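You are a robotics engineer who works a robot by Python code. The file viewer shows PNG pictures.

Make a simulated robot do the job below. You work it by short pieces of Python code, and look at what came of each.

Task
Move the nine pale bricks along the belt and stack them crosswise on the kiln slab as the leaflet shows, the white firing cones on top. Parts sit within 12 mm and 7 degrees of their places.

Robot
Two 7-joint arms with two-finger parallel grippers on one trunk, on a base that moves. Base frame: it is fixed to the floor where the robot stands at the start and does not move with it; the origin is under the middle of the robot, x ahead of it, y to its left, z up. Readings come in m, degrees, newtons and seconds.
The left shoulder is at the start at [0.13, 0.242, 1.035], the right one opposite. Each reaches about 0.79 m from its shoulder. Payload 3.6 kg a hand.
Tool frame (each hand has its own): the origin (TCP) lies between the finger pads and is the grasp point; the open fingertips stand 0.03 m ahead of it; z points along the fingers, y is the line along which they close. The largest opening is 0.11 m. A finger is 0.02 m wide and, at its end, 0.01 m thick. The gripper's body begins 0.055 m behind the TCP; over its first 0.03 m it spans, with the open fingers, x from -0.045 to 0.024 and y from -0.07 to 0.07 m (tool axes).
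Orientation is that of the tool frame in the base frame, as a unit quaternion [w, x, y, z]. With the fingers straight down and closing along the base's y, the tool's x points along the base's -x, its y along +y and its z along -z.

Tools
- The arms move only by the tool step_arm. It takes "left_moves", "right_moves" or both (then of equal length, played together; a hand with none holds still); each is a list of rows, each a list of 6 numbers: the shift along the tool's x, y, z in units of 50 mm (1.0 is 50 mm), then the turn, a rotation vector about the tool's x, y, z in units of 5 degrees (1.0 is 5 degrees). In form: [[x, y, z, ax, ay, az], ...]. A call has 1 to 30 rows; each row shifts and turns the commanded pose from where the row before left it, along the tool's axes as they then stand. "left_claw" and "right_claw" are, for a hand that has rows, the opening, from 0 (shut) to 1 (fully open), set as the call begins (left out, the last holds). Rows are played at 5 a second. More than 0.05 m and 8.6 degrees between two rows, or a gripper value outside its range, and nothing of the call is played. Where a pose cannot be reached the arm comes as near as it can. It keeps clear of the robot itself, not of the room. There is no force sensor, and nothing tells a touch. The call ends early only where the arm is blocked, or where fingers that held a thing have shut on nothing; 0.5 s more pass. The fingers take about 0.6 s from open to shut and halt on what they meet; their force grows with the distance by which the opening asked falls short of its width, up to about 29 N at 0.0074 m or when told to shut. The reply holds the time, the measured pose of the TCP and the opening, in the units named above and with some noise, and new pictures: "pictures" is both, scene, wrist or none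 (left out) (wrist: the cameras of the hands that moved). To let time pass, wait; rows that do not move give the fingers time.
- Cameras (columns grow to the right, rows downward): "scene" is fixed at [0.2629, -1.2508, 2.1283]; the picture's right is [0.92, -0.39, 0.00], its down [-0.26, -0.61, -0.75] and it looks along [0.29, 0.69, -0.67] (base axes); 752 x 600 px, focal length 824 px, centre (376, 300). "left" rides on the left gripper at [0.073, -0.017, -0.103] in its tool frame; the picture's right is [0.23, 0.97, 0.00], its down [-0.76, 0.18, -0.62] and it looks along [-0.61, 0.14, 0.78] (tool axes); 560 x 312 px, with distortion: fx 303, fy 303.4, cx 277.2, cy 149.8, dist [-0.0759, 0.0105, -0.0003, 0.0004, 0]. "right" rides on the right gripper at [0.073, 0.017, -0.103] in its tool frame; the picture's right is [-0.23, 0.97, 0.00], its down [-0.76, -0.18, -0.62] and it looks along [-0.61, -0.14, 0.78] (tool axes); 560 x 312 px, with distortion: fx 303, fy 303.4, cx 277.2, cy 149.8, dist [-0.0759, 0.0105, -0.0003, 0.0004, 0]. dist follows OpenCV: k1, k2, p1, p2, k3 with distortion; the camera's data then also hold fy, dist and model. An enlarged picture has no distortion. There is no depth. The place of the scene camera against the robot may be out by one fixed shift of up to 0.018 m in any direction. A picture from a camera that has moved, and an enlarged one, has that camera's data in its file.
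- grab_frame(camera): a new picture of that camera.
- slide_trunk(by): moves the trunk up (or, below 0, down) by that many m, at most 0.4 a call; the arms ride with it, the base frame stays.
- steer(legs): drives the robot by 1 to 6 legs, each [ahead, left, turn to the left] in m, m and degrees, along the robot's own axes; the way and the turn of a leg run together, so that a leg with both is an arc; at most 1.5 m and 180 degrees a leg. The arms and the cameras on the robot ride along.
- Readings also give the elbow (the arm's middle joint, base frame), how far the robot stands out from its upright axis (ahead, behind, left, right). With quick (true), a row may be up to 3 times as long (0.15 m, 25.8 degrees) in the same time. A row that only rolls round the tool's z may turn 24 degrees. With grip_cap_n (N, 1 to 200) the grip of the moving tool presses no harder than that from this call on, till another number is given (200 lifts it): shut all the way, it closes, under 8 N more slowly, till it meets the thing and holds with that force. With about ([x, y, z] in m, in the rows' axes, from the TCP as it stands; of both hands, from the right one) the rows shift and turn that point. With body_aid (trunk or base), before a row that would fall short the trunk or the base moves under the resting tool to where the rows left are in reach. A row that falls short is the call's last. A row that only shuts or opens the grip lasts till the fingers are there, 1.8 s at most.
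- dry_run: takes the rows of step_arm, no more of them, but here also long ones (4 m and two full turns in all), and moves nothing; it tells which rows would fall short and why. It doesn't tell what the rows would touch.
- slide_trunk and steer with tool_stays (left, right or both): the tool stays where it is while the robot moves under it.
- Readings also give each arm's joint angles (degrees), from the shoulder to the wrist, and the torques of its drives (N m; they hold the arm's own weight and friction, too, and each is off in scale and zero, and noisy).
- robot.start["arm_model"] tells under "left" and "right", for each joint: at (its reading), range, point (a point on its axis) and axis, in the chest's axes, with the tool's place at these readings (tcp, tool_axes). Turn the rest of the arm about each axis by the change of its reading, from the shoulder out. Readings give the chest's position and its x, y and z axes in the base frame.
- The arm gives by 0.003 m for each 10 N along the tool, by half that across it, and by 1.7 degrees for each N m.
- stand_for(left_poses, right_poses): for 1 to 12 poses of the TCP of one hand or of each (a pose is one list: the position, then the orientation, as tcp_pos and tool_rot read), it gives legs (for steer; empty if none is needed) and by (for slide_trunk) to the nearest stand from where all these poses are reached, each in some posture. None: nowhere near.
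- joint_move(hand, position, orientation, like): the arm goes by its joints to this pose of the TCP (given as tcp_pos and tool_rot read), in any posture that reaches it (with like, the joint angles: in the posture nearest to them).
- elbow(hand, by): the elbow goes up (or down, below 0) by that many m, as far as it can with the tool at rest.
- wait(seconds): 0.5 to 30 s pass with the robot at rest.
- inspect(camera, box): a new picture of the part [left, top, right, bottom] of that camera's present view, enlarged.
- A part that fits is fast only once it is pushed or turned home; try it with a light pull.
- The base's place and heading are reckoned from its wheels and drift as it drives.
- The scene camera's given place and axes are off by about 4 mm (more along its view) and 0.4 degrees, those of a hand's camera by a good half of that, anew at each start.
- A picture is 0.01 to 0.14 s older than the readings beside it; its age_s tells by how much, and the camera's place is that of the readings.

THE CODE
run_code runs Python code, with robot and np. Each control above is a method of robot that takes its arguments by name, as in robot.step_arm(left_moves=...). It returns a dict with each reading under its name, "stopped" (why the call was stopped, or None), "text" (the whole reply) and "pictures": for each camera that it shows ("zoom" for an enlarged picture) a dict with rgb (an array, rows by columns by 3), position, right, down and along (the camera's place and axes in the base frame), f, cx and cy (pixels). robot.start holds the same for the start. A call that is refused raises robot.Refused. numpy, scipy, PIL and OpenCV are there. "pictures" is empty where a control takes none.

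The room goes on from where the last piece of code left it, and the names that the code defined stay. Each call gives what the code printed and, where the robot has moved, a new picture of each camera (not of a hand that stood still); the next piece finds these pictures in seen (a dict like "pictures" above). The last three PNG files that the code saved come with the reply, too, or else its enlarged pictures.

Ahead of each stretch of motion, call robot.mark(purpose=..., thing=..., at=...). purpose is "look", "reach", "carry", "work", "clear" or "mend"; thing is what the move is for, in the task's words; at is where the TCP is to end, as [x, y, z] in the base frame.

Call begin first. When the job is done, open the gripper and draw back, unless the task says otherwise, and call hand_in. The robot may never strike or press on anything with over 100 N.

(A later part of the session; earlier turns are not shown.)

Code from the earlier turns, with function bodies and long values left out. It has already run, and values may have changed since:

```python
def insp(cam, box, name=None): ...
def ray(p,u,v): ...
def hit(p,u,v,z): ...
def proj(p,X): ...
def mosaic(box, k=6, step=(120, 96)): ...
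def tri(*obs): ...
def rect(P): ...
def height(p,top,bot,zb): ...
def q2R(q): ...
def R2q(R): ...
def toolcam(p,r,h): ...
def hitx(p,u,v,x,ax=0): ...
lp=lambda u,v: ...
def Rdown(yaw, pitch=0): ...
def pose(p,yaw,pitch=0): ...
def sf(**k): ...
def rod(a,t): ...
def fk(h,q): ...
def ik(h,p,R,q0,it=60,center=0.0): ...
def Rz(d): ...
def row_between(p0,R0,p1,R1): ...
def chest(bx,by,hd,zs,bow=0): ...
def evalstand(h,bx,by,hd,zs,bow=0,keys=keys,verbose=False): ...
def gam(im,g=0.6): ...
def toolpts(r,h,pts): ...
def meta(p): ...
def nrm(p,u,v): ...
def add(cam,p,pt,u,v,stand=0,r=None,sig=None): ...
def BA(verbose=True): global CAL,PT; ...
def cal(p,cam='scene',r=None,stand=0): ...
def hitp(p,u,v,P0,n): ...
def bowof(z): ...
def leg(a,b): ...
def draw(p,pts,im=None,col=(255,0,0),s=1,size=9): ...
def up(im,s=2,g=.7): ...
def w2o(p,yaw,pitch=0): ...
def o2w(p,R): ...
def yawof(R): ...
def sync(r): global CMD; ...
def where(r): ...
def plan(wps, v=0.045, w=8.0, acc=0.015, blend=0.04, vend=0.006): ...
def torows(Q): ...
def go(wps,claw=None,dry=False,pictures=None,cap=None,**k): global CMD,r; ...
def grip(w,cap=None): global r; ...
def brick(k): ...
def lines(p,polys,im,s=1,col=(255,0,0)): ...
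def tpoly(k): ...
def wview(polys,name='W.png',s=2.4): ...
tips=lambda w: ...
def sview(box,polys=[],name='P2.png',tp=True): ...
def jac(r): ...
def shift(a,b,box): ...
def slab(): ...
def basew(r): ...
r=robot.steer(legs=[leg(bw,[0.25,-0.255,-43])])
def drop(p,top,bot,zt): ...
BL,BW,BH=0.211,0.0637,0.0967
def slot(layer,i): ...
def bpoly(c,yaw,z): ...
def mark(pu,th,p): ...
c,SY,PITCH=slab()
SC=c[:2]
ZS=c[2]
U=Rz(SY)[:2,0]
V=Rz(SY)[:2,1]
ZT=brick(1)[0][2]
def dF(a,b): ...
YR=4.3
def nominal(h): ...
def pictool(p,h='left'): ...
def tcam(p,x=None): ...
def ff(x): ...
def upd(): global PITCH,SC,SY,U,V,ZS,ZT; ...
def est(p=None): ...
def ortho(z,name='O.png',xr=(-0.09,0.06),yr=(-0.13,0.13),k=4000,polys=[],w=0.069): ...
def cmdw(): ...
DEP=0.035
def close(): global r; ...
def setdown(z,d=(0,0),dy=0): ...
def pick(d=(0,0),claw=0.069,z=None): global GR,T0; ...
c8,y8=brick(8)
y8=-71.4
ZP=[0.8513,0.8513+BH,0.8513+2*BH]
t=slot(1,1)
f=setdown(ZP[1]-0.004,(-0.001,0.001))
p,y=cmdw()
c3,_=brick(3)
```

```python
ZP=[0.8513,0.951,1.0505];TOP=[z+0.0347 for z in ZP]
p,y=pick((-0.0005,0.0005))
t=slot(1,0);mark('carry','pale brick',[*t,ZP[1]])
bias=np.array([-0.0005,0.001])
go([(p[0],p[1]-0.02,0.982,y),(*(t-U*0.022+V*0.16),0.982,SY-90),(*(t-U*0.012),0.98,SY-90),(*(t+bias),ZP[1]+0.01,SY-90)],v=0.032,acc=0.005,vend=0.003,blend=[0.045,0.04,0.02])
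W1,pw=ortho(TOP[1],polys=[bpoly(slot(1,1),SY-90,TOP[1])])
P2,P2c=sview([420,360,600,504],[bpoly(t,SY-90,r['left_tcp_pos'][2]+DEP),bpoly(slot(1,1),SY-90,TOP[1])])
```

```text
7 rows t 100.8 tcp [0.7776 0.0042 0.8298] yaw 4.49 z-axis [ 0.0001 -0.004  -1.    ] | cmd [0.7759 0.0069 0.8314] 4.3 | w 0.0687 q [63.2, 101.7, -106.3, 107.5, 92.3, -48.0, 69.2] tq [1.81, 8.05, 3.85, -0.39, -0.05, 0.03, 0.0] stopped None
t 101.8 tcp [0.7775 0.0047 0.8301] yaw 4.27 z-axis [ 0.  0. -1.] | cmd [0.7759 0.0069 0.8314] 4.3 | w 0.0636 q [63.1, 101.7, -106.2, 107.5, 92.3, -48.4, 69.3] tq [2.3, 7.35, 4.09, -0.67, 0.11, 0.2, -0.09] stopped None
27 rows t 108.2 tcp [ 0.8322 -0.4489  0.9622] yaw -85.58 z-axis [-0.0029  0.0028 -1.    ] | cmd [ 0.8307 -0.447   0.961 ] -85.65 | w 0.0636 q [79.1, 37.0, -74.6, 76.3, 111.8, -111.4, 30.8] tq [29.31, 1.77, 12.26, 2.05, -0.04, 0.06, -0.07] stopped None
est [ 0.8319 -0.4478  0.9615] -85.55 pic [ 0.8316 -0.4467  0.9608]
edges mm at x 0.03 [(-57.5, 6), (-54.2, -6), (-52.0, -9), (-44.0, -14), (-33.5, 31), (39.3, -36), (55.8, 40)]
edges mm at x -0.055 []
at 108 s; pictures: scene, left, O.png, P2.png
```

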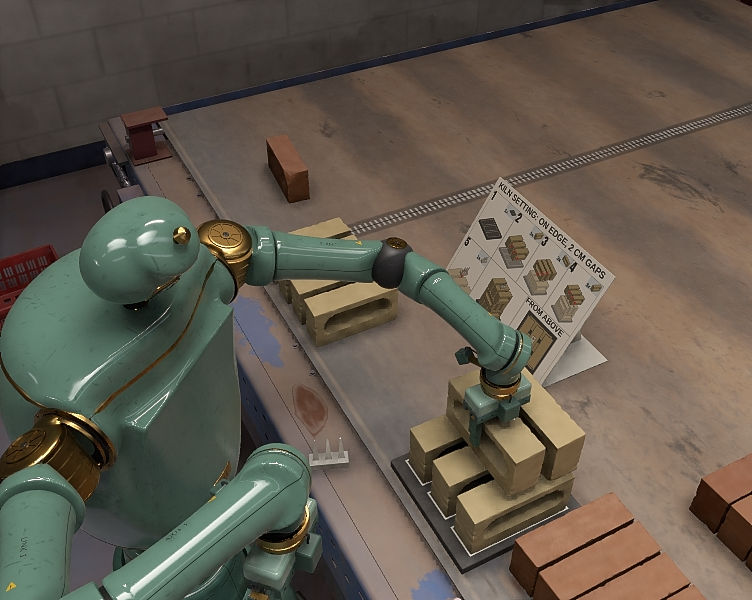

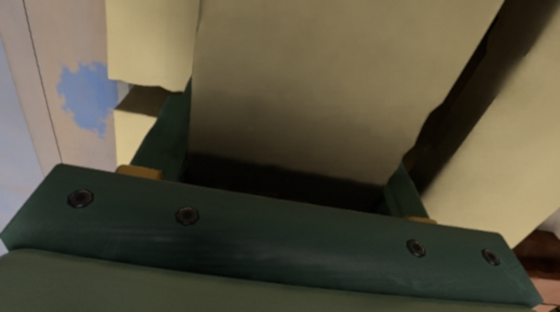

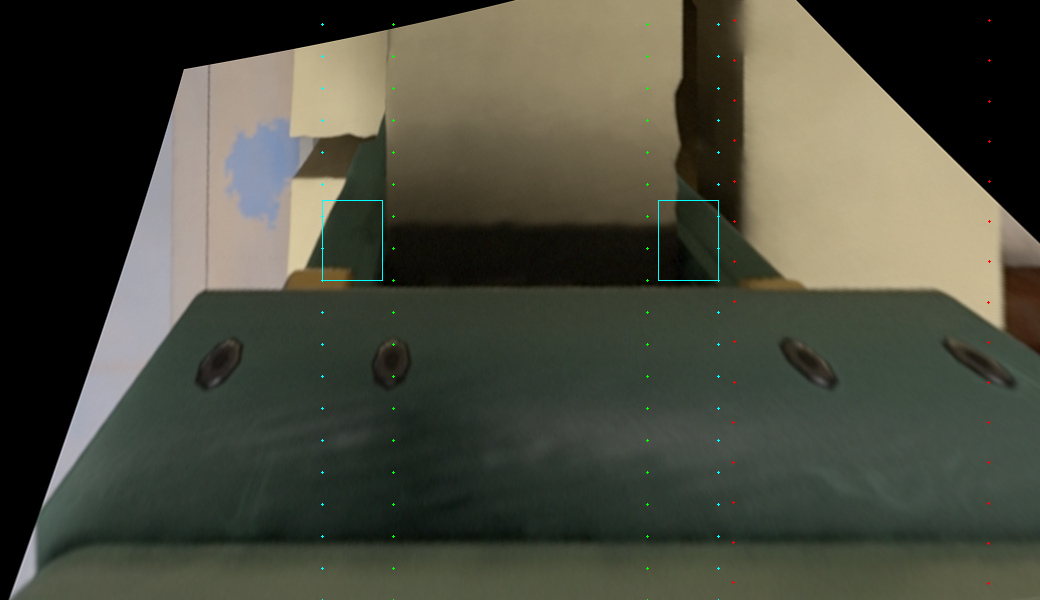

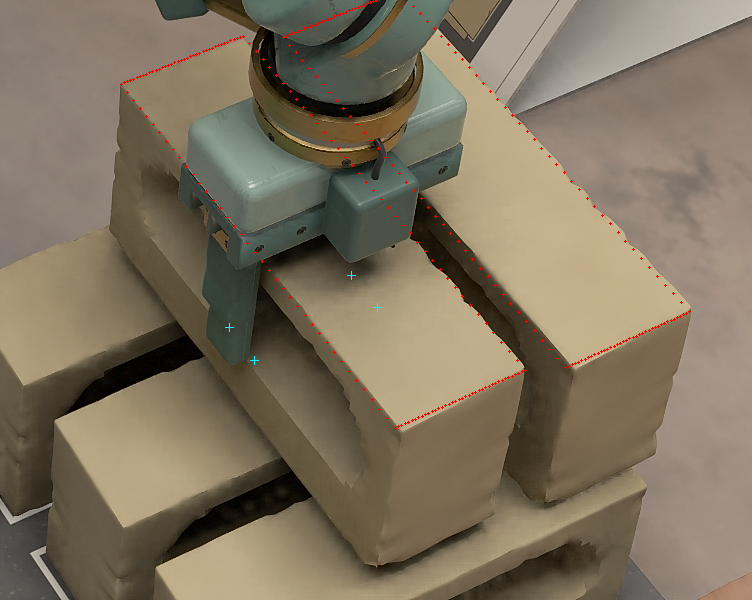

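```python
f=setdown(0.946);assert f<-3
p,y=cmdw();mark('clear','pale brick',[*p[:2],1.05]);grip(0.072)
c4,_=brick(4);mark('reach','pale brick',[*c4[:2],ZT-DEP])
go([(*p[:2],1.07,y),(*(c4[:2]+bias),0.975,YR),(*(c4[:2]+bias),0.906,YR)],blend=[0.035,0.05],acc=0.012,vend=0.003)
W1,pw=ortho(ZT,polys=[tpoly(4),tpoly(5)])
P2,P2c=sview([290,235,430,347],[tpoly(4)])
P3,P3c=sview([385,350,605,560],[bpoly(slot(1,i),SY-90,TOP[1]) for i in(1,0)],'P3.png')
```

```text
4 rows t 109.1 tcp [ 0.831  -0.4487  0.9508] yaw -85.49 z-axis [-0.0001  0.0028 -1.    ] | cmd [ 0.8307 -0.447   0.946 ] -85.65 | w 0.0635 q [77.9, 36.5, -74.5, 75.3, 110.0, -109.9, 29.8] tq [23.12, 1.3, 8.81, 2.3, 0.07, 0.21, -0.06] stopped None
load change -11.9
t 110.6 tcp [ 0.8314 -0.4484  0.9464] yaw -85.42 z-axis [-0.0014  0.0014 -1.    ] | cmd [ 0.8307 -0.447   0.946 ] -85.65 | w 0.0718 q [77.3, 36.3, -74.4, 74.8, 109.3, -109.1, 29.1] tq [17.03, 1.16, 5.69, 0.85, -0.07, 0.06, -0.09] stopped None
20 rows t 114.9 tcp [0.7702 0.0894 0.9069] yaw 4.27 z-axis [ 0.    -0.002 -1.   ] | cmd [0.7697 0.0906 0.906 ] 4.3 | w 0.0718 q [87.4, 122.0, -111.8, 108.1, 104.9, -71.2, 53.2] tq [-1.68, 2.72, 5.22, -0.51, -0.03, 0.09, 0.0] stopped None
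est [0.7713 0.0902 0.9069] 4.26 pic [0.7724 0.0909 0.9068]
edges mm at x 0.03 [(-31.7, -4), (32.0, -10), (46.5, 10), (53.3, 29)]
edges mm at x -0.055 [(-49.2, 22), (-31.2, 10), (32.3, -11), (37.3, -8), (52.5, 27), (69.8, -5), (72.8, -7)]
at 115 s; pictures: scene, left, O.png, P2.png, P3.png
```

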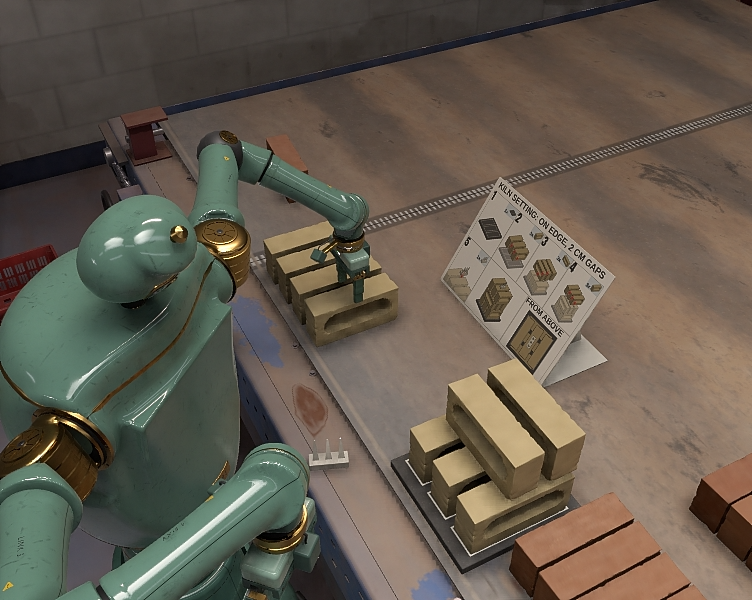

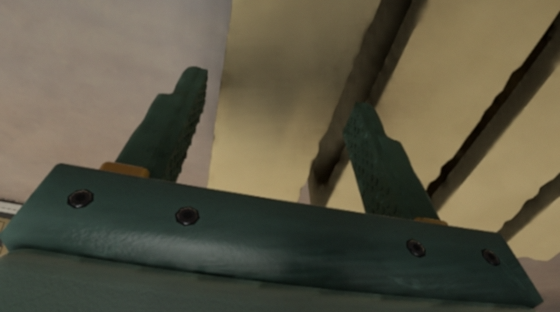

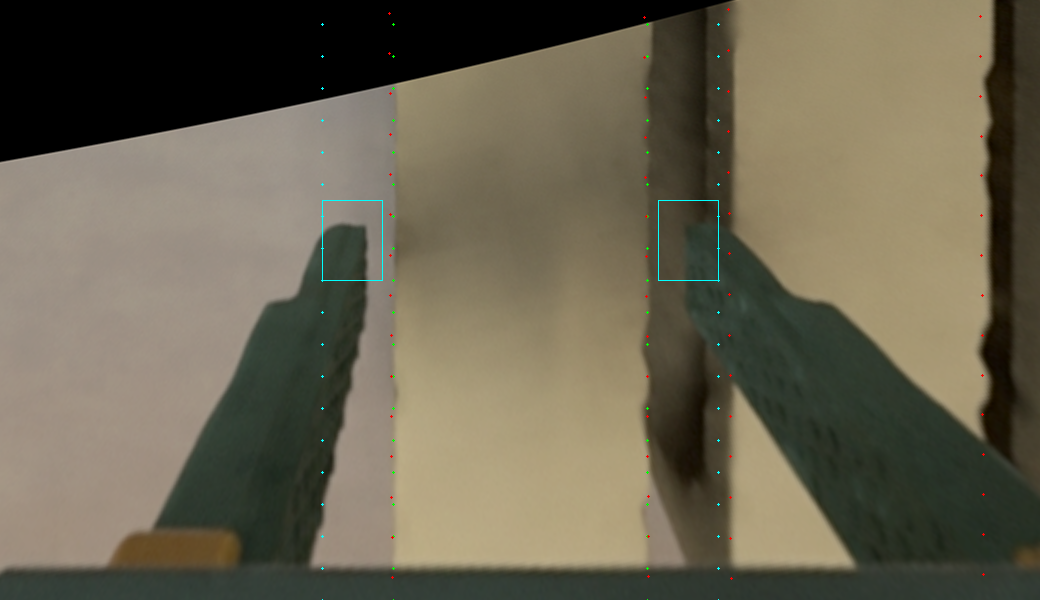

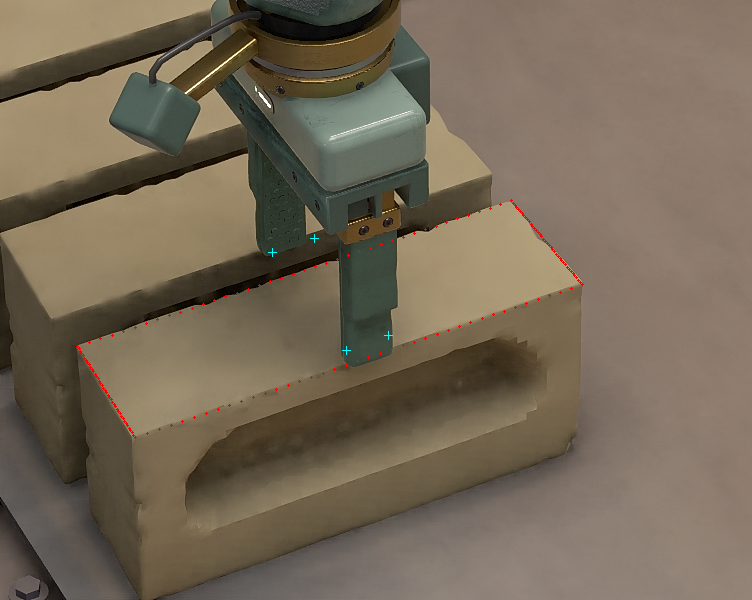

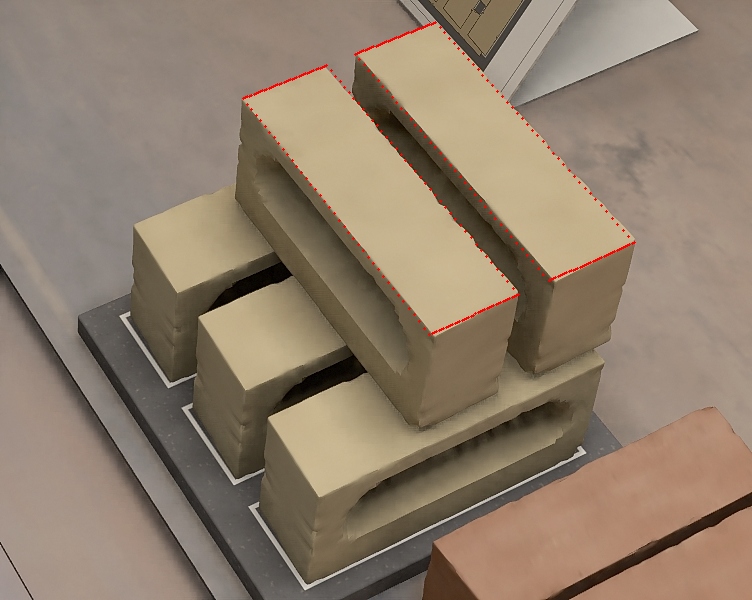

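```python
p,y=pick((-0.0005,0.0008))
t=slot(1,-1);mark('carry','pale brick',[*t,ZP[1]])
go([(p[0],p[1]-0.02,0.982,y),(*(t-U*0.018+V*0.16),0.982,SY-90),(*(t-U*0.012),0.98,SY-90),(*(t+bias),ZP[1]+0.01,SY-90)],v=0.034,acc=0.005,vend=0.003,blend=[0.045,0.04,0.02])
W1,pw=ortho(TOP[1],polys=[bpoly(slot(1,0),SY-90,TOP[1])])
P2,P2c=sview([395,375,575,519],[bpoly(t,SY-90,r['left_tcp_pos'][2]+DEP),bpoly(slot(1,0),SY-90,TOP[1])])
```

```text
7 rows t 116.6 tcp [0.7709 0.0905 0.8308] yaw 4.27 z-axis [ 0.    -0.002 -1.   ] | cmd [0.7692 0.0914 0.8314] 4.3 | w 0.069 q [91.7, 114.5, -127.9, 100.3, 98.4, -56.0, 49.5] tq [-1.1, 2.3, 4.43, -0.59, -0.05, 0.04, -0.06] stopped None
t 117.6 tcp [0.7709 0.0886 0.8313] yaw 4.15 z-axis [ 0.  0. -1.] | cmd [0.7692 0.0914 0.8314] 4.3 | w 0.0636 q [91.6, 114.3, -127.9, 100.5, 98.2, -56.0, 49.9] tq [-2.62, 2.87, 3.91, -1.84, -0.02, -0.31, 0.15] stopped None
27 rows t 123.5 tcp [ 0.7481 -0.4561  0.9594] yaw -85.58 z-axis [-0.0028 -0.0001 -1.    ] | cmd [ 0.7449 -0.4535  0.961 ] -85.65 | w 0.0636 q [83.8, 38.2, -86.0, 93.2, 113.0, -104.8, 45.3] tq [27.43, 0.79, 13.15, 1.72, -0.06, -0.06, -0.07] stopped None
est [ 0.7481 -0.4552  0.9586] -85.48 pic [ 0.7481 -0.4542  0.9578]
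edges mm at x 0.03 [(-65.0, -11), (-55.2, 22), (-42.5, -14), (-35.0, -12), (-32.7, 29), (36.0, -29), (52.5, 37)]
edges mm at x -0.055 []
at 123 s; pictures: scene, left, O.png, P2.png
```

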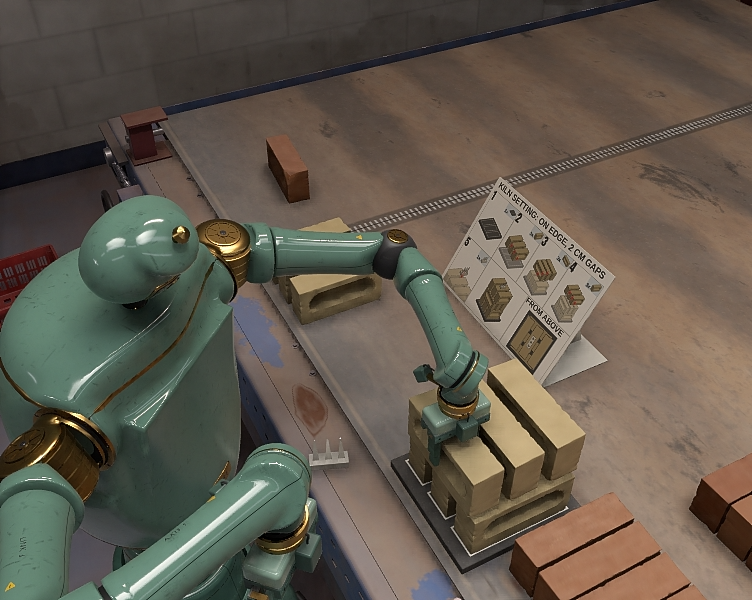

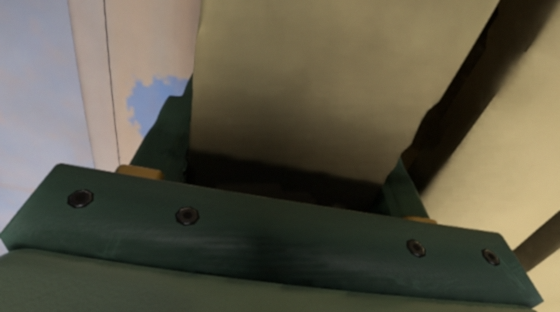

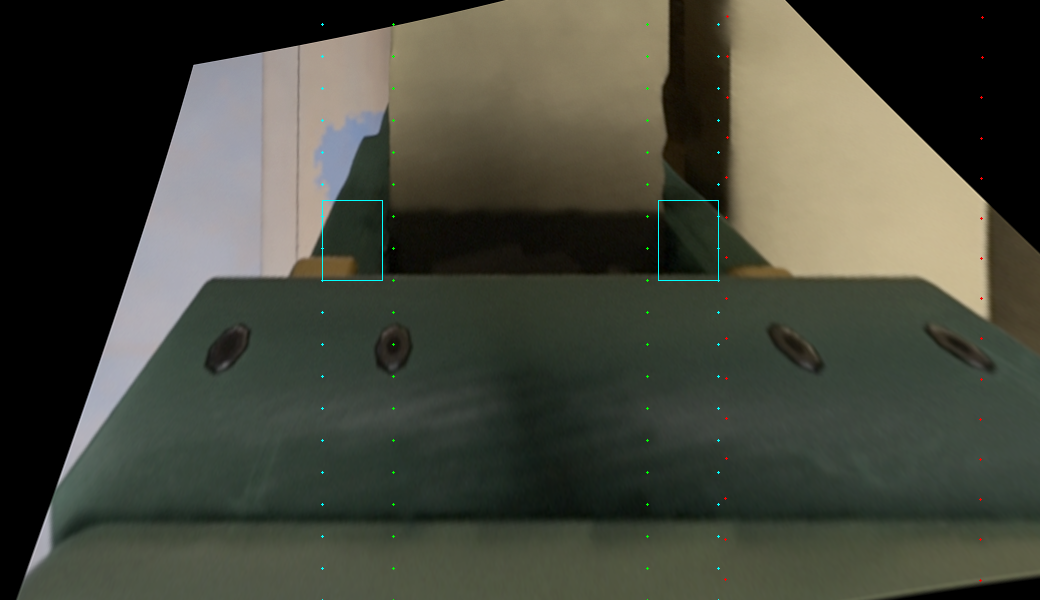

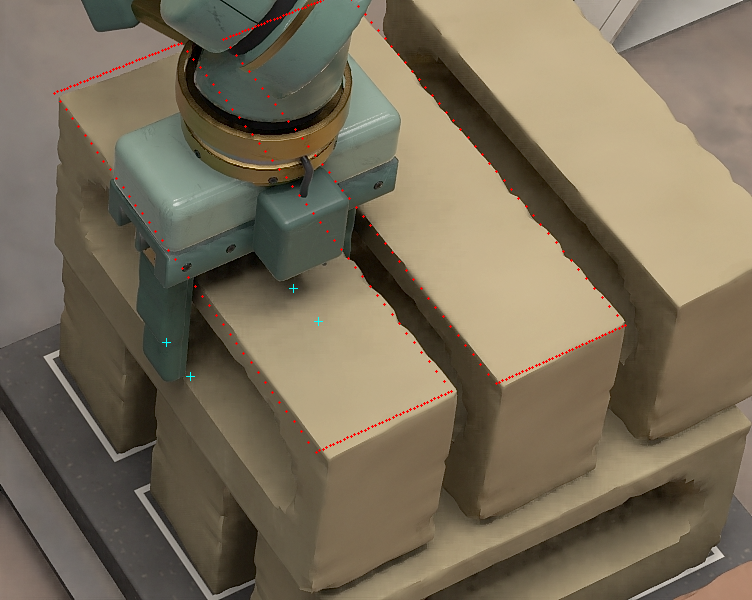

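```python
f=setdown(0.947,(-0.0012,0.001));assert f<-3
p,y=cmdw();mark('clear','pale brick',[*p[:2],1.05]);grip(0.071)
c5,_=brick(5);mark('reach','pale brick',[*c5[:2],ZT-DEP])
bias=np.array([-0.001,0.0013])
go([(*p[:2],1.075,y),(*(c5[:2]+bias),0.975,YR),(*(c5[:2]+bias),0.906,YR)],blend=[0.035,0.05],acc=0.010,vend=0.003)
W1,pw=ortho(ZT,polys=[tpoly(5),tpoly(6)])
P2,P2c=sview([275,210,415,322],[tpoly(5)])
P3,P3c=sview([385,350,605,560],[bpoly(slot(1,i),SY-90,TOP[1]) for i in(1,0,-1)],'P3.png')
```

```text
4 rows t 124.6 tcp [ 0.7475 -0.4544  0.9534] yaw -85.58 z-axis [ 0.0014 -0.0014 -1.    ] | cmd [ 0.7437 -0.4525  0.947 ] -85.65 | w 0.0636 q [83.1, 38.1, -86.1, 93.0, 111.9, -104.0, 44.9] tq [17.98, 0.54, 7.17, 0.58, 0.26, -0.17, -0.02] stopped None
load change -20.5
t 125.3 tcp [ 0.7457 -0.454   0.9469] yaw -85.58 z-axis [ 0.  0. -1.] | cmd [ 0.7437 -0.4525  0.947 ] -85.65 | w 0.0708 q [82.4, 38.1, -86.2, 92.8, 111.1, -103.5, 44.5] tq [15.8, 1.45, 6.07, 0.6, -0.08, 0.13, -0.04] stopped None
23 rows t 130.2 tcp [0.7625 0.1728 0.9059] yaw 4.49 z-axis [ 0.  0. -1.] | cmd [0.7626 0.1749 0.906 ] 4.3 | w 0.0708 q [109.6, 133.3, -114.9, 96.7, 105.7, -90.8, 40.9] tq [-5.14, -2.29, 5.98, 0.46, -0.05, 0.1, 0.0] stopped None
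est [0.7629 0.1734 0.9059] 4.46 pic [0.7633 0.174  0.906 ]
edges mm at x 0.03 [(30.0, -9), (44.5, 10), (51.3, 23)]
edges mm at x -0.055 [(-55.5, -4), (-48.0, 24), (-33.2, 13), (30.3, -10), (35.5, -8), (44.3, 4), (50.0, 26), (67.5, -6), (69.5, -6), (71.5, -6)]
at 130 s; pictures: scene, left, O.png, P2.png, P3.png
```

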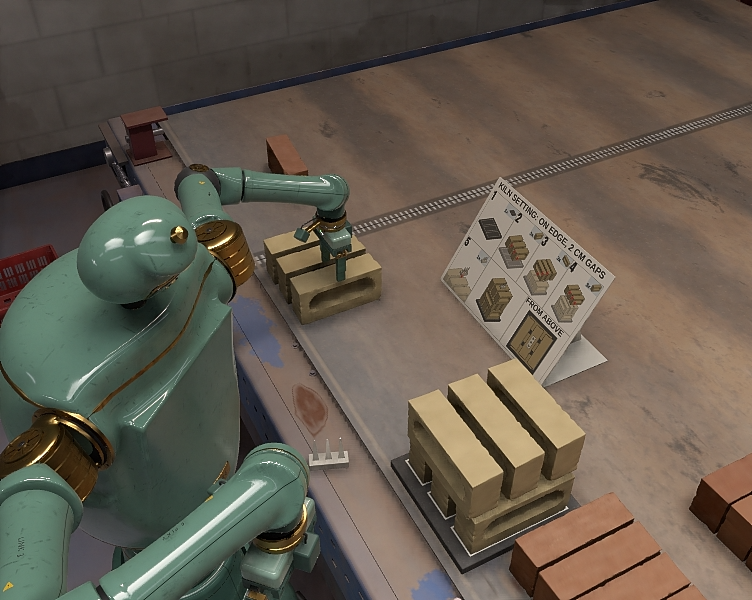

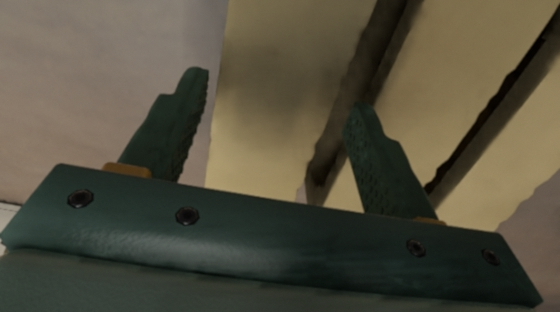

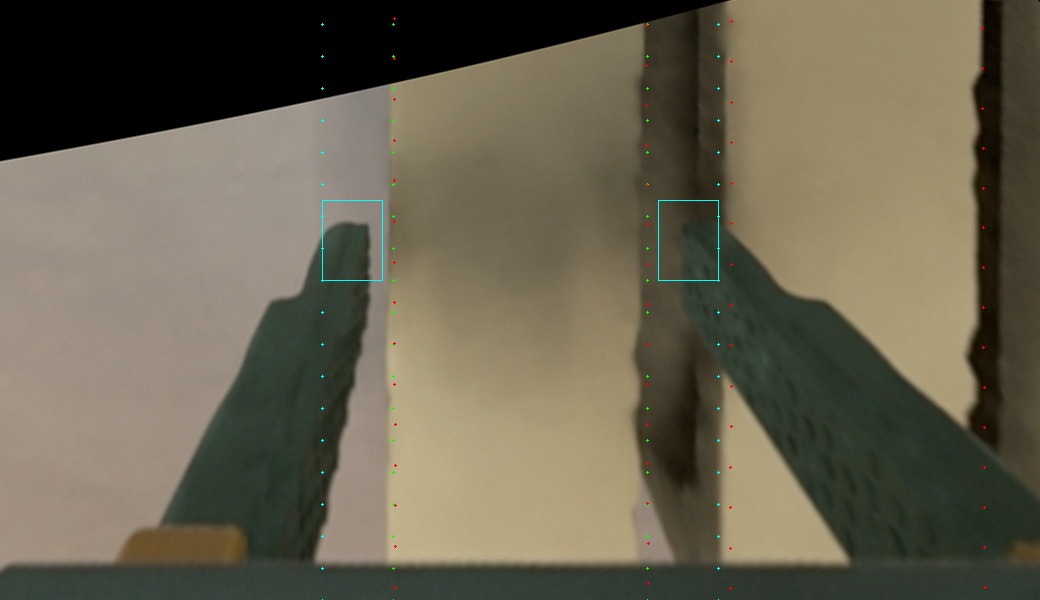

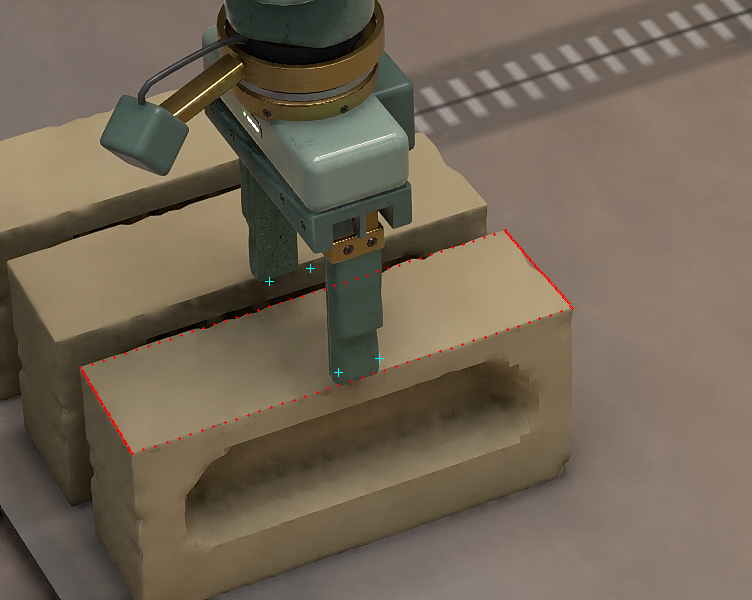

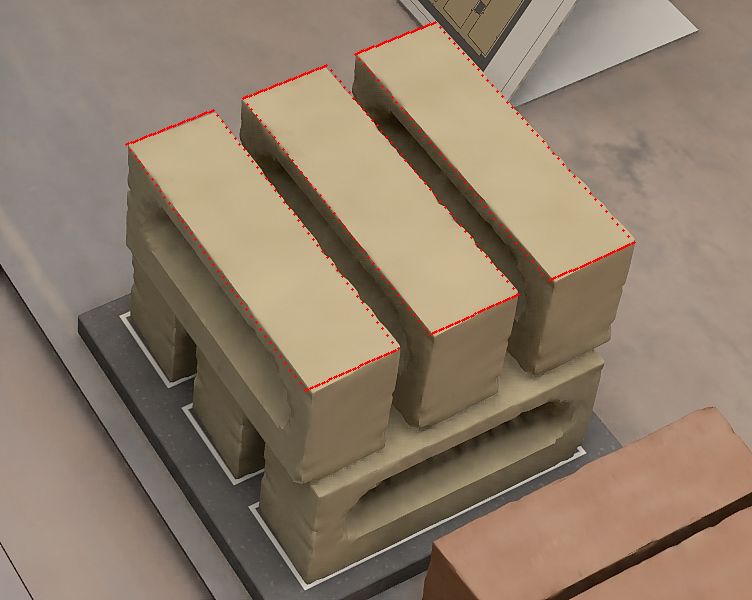

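```python
p,y=pick((0.0003,-0.0014),claw=0.068)
t=slot(2,-1);mark('carry','pale brick',[*t,ZP[2]])
go([(p[0],p[1]-0.006,0.89,y),(*(SC+V*0.25),1.085,SY),(*t,1.083,SY),(*(t+bias),ZP[2]+0.011,SY)],v=0.036,acc=0.005,vend=0.003,blend=[0.035,0.06,0.02])
P2,P2c=sview([440,370,630,522],[bpoly(t,SY,r['left_tcp_pos'][2]+DEP)]+[bpoly(slot(1,i),SY-90,TOP[1]) for i in(1,0,-1)])
```

```text
7 rows t 131.9 tcp [0.7621 0.1736 0.8315] yaw 4.49 z-axis [-0.     0.002 -1.   ] | cmd [0.7629 0.1735 0.8314] 4.3 | w 0.0682 q [119.6, 132.3, -129.4, 88.9, 97.0, -81.3, 35.5] tq [-4.57, -4.98, 5.7, 0.92, -0.06, 0.1, -0.04] stopped None
t 133.3 tcp [0.7622 0.1731 0.8316] yaw 4.49 z-axis [ 0.  0. -1.] | cmd [0.7629 0.1735 0.8314] 4.3 | w 0.0638 q [119.6, 132.3, -129.4, 88.9, 97.1, -81.3, 35.4] tq [-4.32, -5.48, 5.47, 0.64, 0.07, 0.12, -0.03] stopped None
30 rows t 140.4 tcp [ 0.8389 -0.5334  1.0618] yaw 4.27 z-axis [-0.006  -0.0001 -1.    ] | cmd [ 0.8367 -0.5324  1.0615] 4.35 | w 0.0638 q [97.2, 19.6, -85.4, 50.2, 126.1, -115.6, 116.2] tq [33.67, -0.06, 9.68, -0.16, -0.07, 0.03, -0.09] stopped None
at 140 s; pictures: scene, left, P2.png
```

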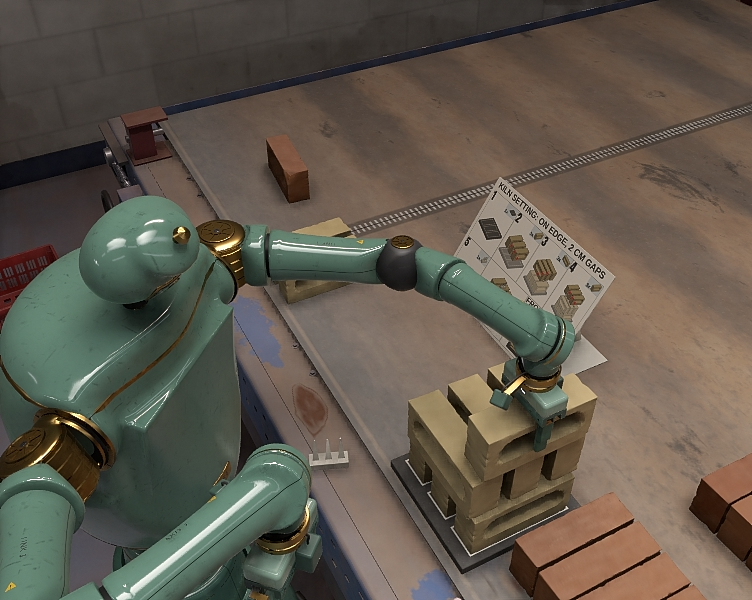

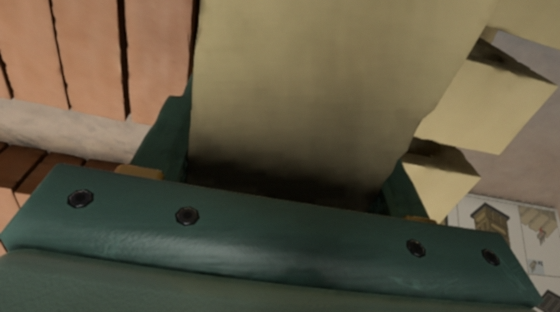

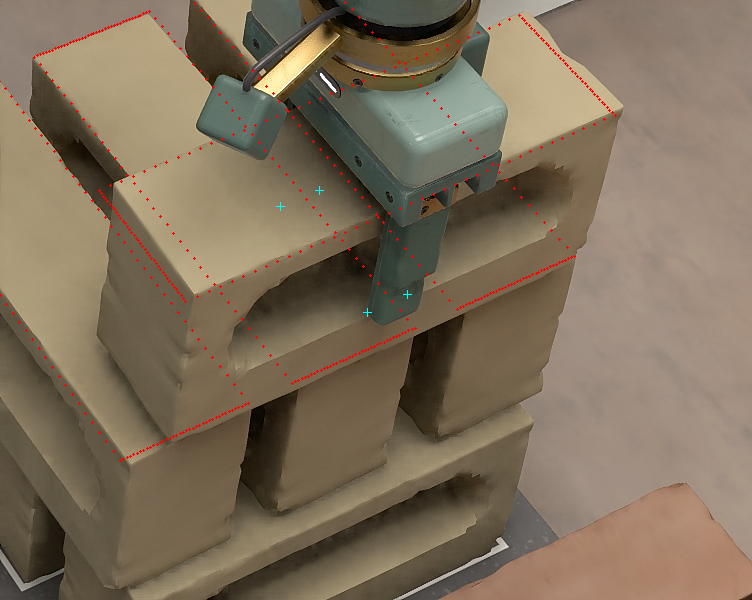

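```python
f=setdown(1.0485,(-0.0018,0.0));assert f<-3
p,y=cmdw();mark('clear','pale brick',[*p[:2],1.15]);grip(0.08)
c6,_=brick(6);mark('reach','pale brick',[*c6[:2],ZT-DEP])
b6=np.array([-0.0005,-0.0003])
go([(*p[:2],1.17,y),(*(c6[:2]+b6),0.975,YR),(*(c6[:2]+b6),0.906,YR)],blend=[0.035,0.05],acc=0.011,vend=0.003)
W1,pw=ortho(ZT,polys=[tpoly(6),tpoly(7)])
P2,P2c=sview([260,190,400,302],[tpoly(6)])
P3,P3c=sview([385,350,625,560],[bpoly(slot(2,i),SY,TOP[2]) for i in(-1,)],'P3.png')
```

```text
4 rows t 141.4 tcp [ 0.8365 -0.5338  1.0524] yaw 4.15 z-axis [ 0.002  0.002 -1.   ] | cmd [ 0.8349 -0.5324  1.0485] 4.35 | w 0.0638 q [96.2, 19.9, -85.6, 51.5, 124.6, -114.1, 116.2] tq [28.39, -0.51, 8.03, -0.51, 0.06, 0.29, 0.02] stopped None
load change -9.0
t 142.8 tcp [ 0.837  -0.534   1.0483] yaw 4.49 z-axis [ 0.    -0.002 -1.   ] | cmd [ 0.8349 -0.5324  1.0485] 4.35 | w 0.0799 q [95.7, 19.6, -85.5, 50.6, 124.1, -113.6, 115.8] tq [20.09, 0.03, 4.57, -0.22, -0.04, 0.13, -0.07] stopped None
26 rows t 148.4 tcp [0.7556 0.2544 0.9055] yaw 4.38 z-axis [ 0.002  0.    -1.   ] | cmd [0.7572 0.2572 0.906 ] 4.3 | w 0.0799 q [131.0, 139.0, -107.3, 80.3, 100.6, -112.4, 29.0] tq [-6.07, -7.39, 5.68, 2.17, 0.0, 0.03, 0.01] stopped None
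est [0.7565 0.2554 0.9049] 4.42 pic [0.7574 0.2563 0.9043]
edges mm at x 0.03 [(-30.7, -6), (32.5, -11), (47.0, 7), (53.8, 20), (59.5, 5)]
edges mm at x -0.055 [(-63.0, 5), (-58.0, 14), (-55.2, 18), (-31.0, 11), (32.5, -14), (36.8, -10), (46.3, 6), (52.5, 25), (74.3, -6)]
at 148 s; pictures: scene, left, O.png, P2.png, P3.png
```

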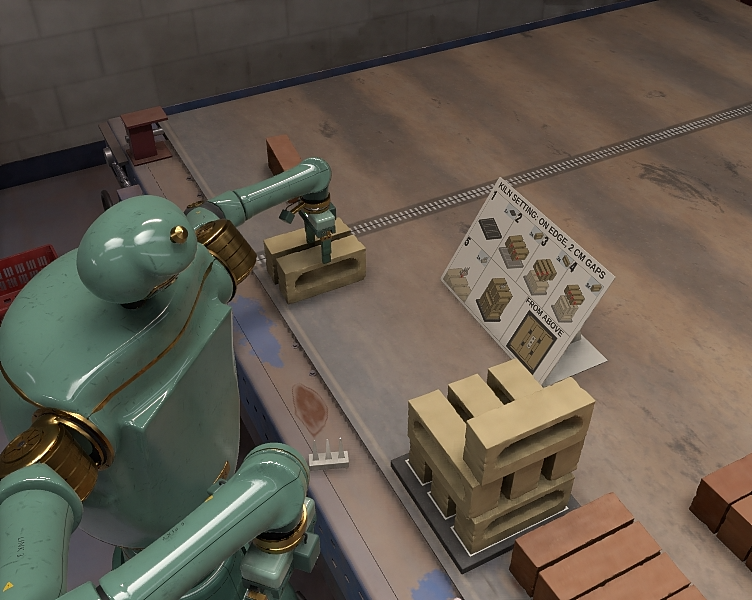

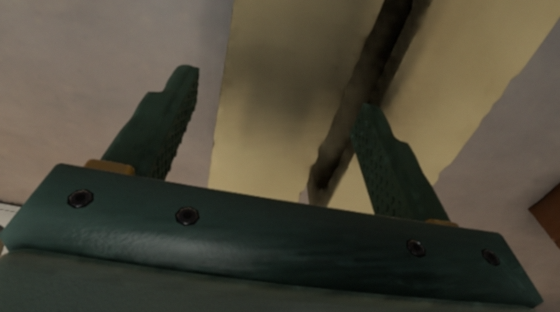

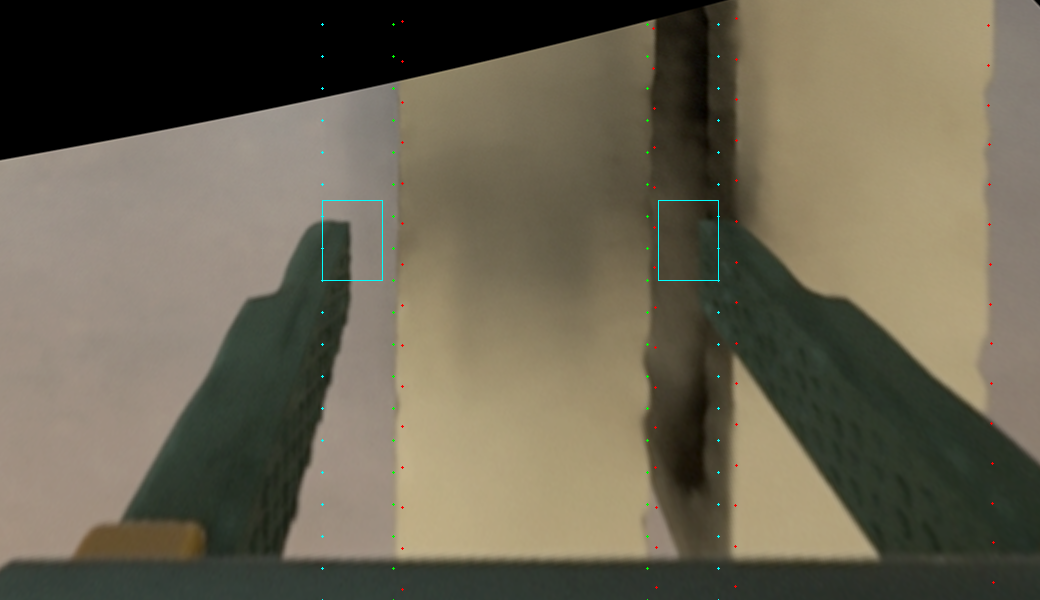

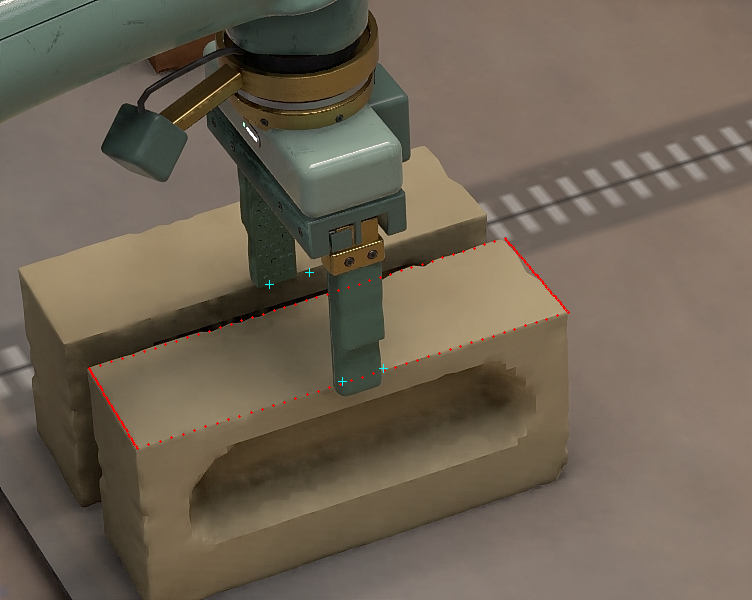

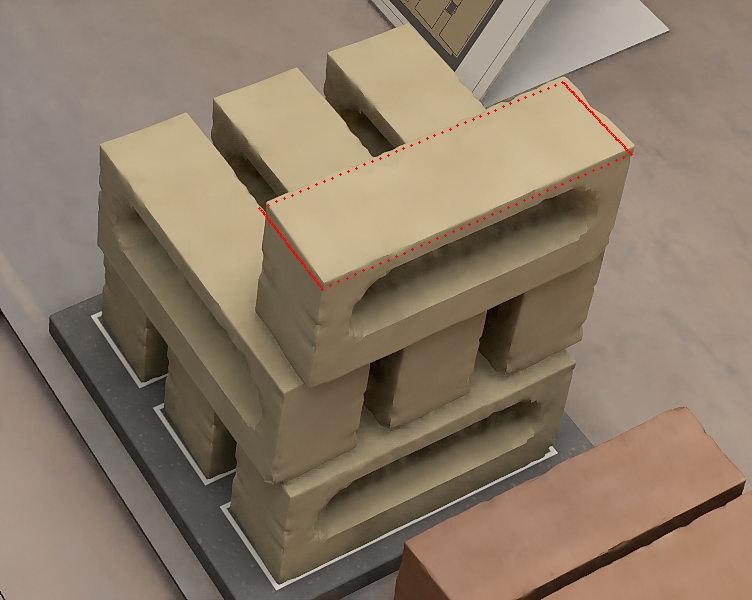

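```python
ZP[2]=1.0524;TOP[2]=1.087
p,y=pick((0.0008,0.0006))
t=slot(2,0);mark('carry','pale brick',[*t,ZP[2]]);bias=np.array([-0.002,0.002])
go([(p[0],p[1]-0.006,0.885,y),(*(SC+V*0.25),1.087,SY),(*(t+V*0.015),1.085,SY),(*(t+bias),ZP[2]+0.011,SY)],v=0.038,acc=0.005,vend=0.003,blend=[0.035,0.06,0.02])
W1,pw=ortho(TOP[2],polys=[bpoly(slot(2,-1),SY,TOP[2])])
P2,P2c=sview([420,340,610,492],[bpoly(t,SY,r['left_tcp_pos'][2]+DEP),bpoly(slot(2,-1),SY,TOP[2])])
```

```text
7 rows t 150.2 tcp [0.7558 0.2558 0.8317] yaw 4.38 z-axis [ 0.002  0.    -1.   ] | cmd [0.758  0.2578 0.8314] 4.3 | w 0.0689 q [141.2, 140.7, -115.1, 71.1, 88.9, -103.1, 19.0] tq [-5.17, -9.85, 4.13, 2.29, -0.08, 0.11, -0.07] stopped None
t 151.1 tcp [0.7558 0.2554 0.8312] yaw 4.15 z-axis [ 0.002 -0.002 -1.   ] | cmd [0.758  0.2578 0.8314] 4.3 | w 0.0638 q [141.2, 140.7, -115.2, 71.1, 88.9, -103.0, 18.9] tq [-4.9, -10.33, 4.79, 3.2, -0.25, 0.41, 0.12] stopped None
29 rows t 158.0 tcp [ 0.8289 -0.4488  1.0621] yaw 4.49 z-axis [-0.002 -0.    -1.   ] | cmd [ 0.8292 -0.446   1.0634] 4.35 | w 0.0638 q [105.8, 38.4, -100.3, 78.4, 131.5, -105.3, 119.7] tq [29.95, 0.03, 12.48, -2.69, 0.01, -0.16, -0.07] stopped None
est [ 0.8297 -0.4485  1.0624] 4.48 pic [ 0.8305 -0.4483  1.0627]
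edges mm at x 0.03 [(-53.0, -47), (-43.7, 5), (-35.7, 4), (-33.7, 63), (39.5, 14)]
edges mm at x -0.055 []
at 158 s; pictures: scene, left, O.png, P2.png
```

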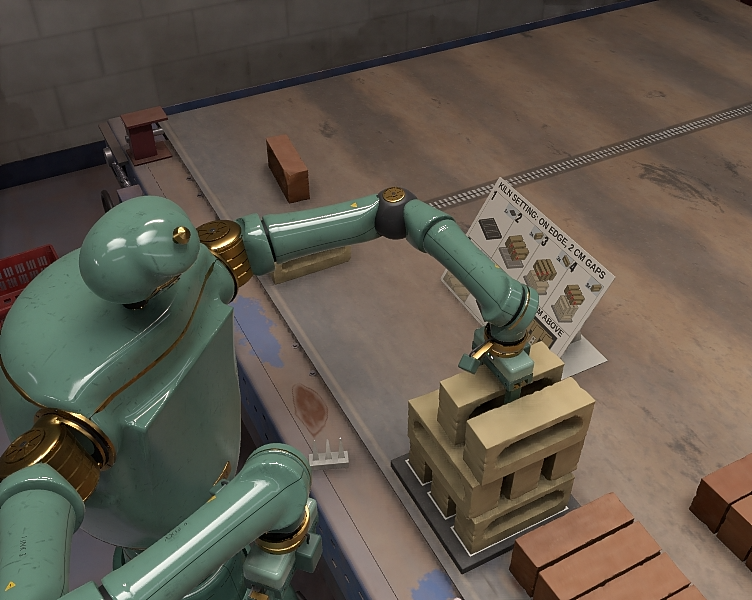

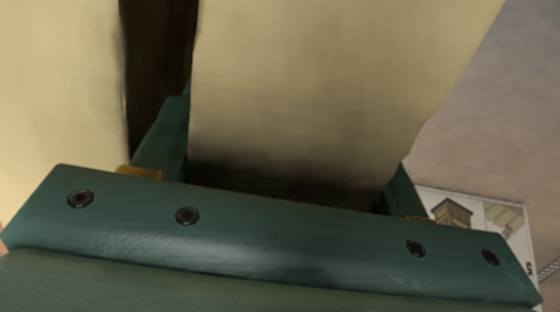

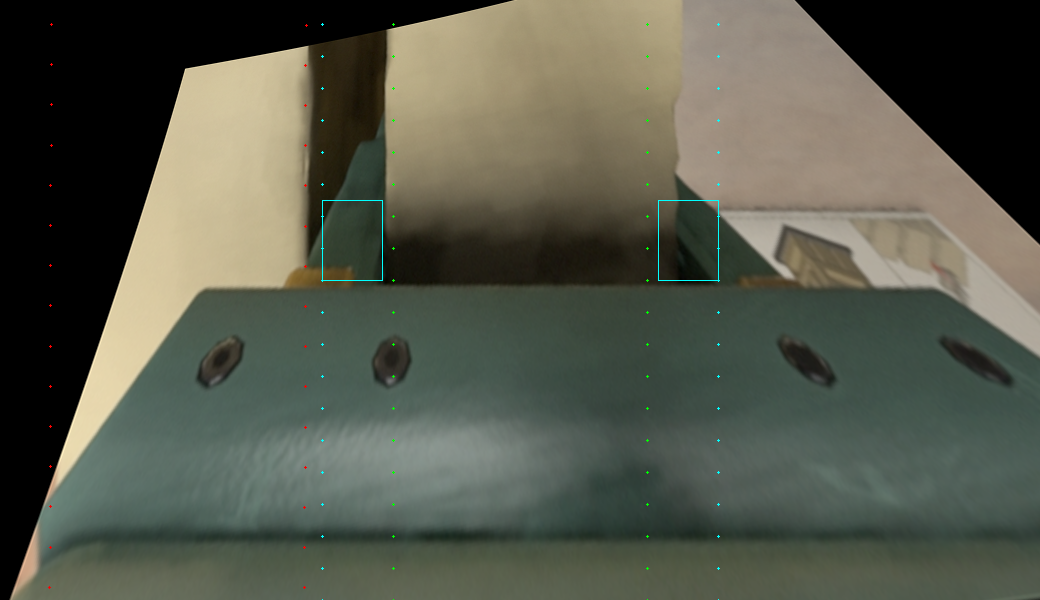

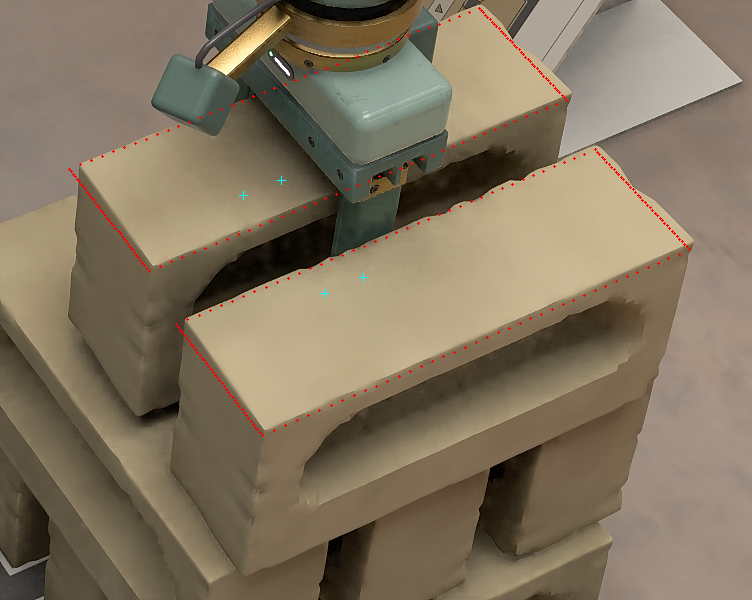

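```python
f=setdown(1.0485,(-0.0005,0.001));assert f<-3
p,y=cmdw();mark('clear','pale brick',[*p[:2],1.15]);grip(0.0705)
c7,_=brick(7);mark('reach','pale brick',[*c7[:2],ZT-DEP])
go([(*p[:2],1.175,y),(*c7[:2],0.965,YR),(*c7[:2],0.906,YR)],blend=[0.035,0.05],acc=0.010,vend=0.003)
W1,pw=ortho(ZT,polys=[tpoly(7)])
P2,P2c=sview([245,170,385,282],[tpoly(7)])
P3,P3c=sview([385,330,625,560],[bpoly(slot(2,i),SY,TOP[2]) for i in(-1,0)],'P3.png')
print(r['left_elbow'])
```

```text
4 rows t 159.0 tcp [ 0.8286 -0.4482  1.0504] yaw 4.15 z-axis [ 0.  0. -1.] | cmd [ 0.8287 -0.445   1.0485] 4.35 | w 0.0638 q [104.5, 38.7, -100.4, 79.0, 129.6, -103.8, 119.2] tq [25.21, -0.07, 10.55, -2.61, -0.01, 0.1, 0.01] stopped None
load change -8.6
t 160.4 tcp [ 0.8288 -0.4481  1.0469] yaw 4.27 z-axis [-0.002 -0.    -1.   ] | cmd [ 0.8287 -0.445   1.0485] 4.35 | w 0.071 q [103.8, 38.4, -100.3, 78.2, 129.3, -103.5, 118.6] tq [17.7, -0.66, 6.14, -1.39, -0.02, 0.11, -0.03] stopped None
27 rows t 166.3 tcp [0.7483 0.3375 0.9049] yaw 4.27 z-axis [ 0.  0. -1.] | cmd [0.7506 0.3408 0.906 ] 4.3 | w 0.071 q [143.8, 133.4, -95.0, 55.9, 86.7, -118.8, 8.9] tq [-6.5, -12.48, 3.39, 3.21, -0.04, 0.12, -0.06] stopped None
est [0.749  0.3385 0.9052] 4.3 pic [0.7498 0.3395 0.9055]
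edges mm at x 0.03 [(-29.7, -7), (33.0, 13), (40.3, -17), (42.3, 18), (51.5, -8), (60.8, 4)]
edges mm at x -0.055 [(-47.7, 23), (-30.0, 13), (32.8, -4), (39.8, -17), (41.8, 17), (51.3, -8), (61.0, 4), (68.5, -5), (71.5, -6)]
[0.5451, 0.1666, 1.0839]
at 166 s; pictures: scene, left, O.png, P2.png, P3.png
```

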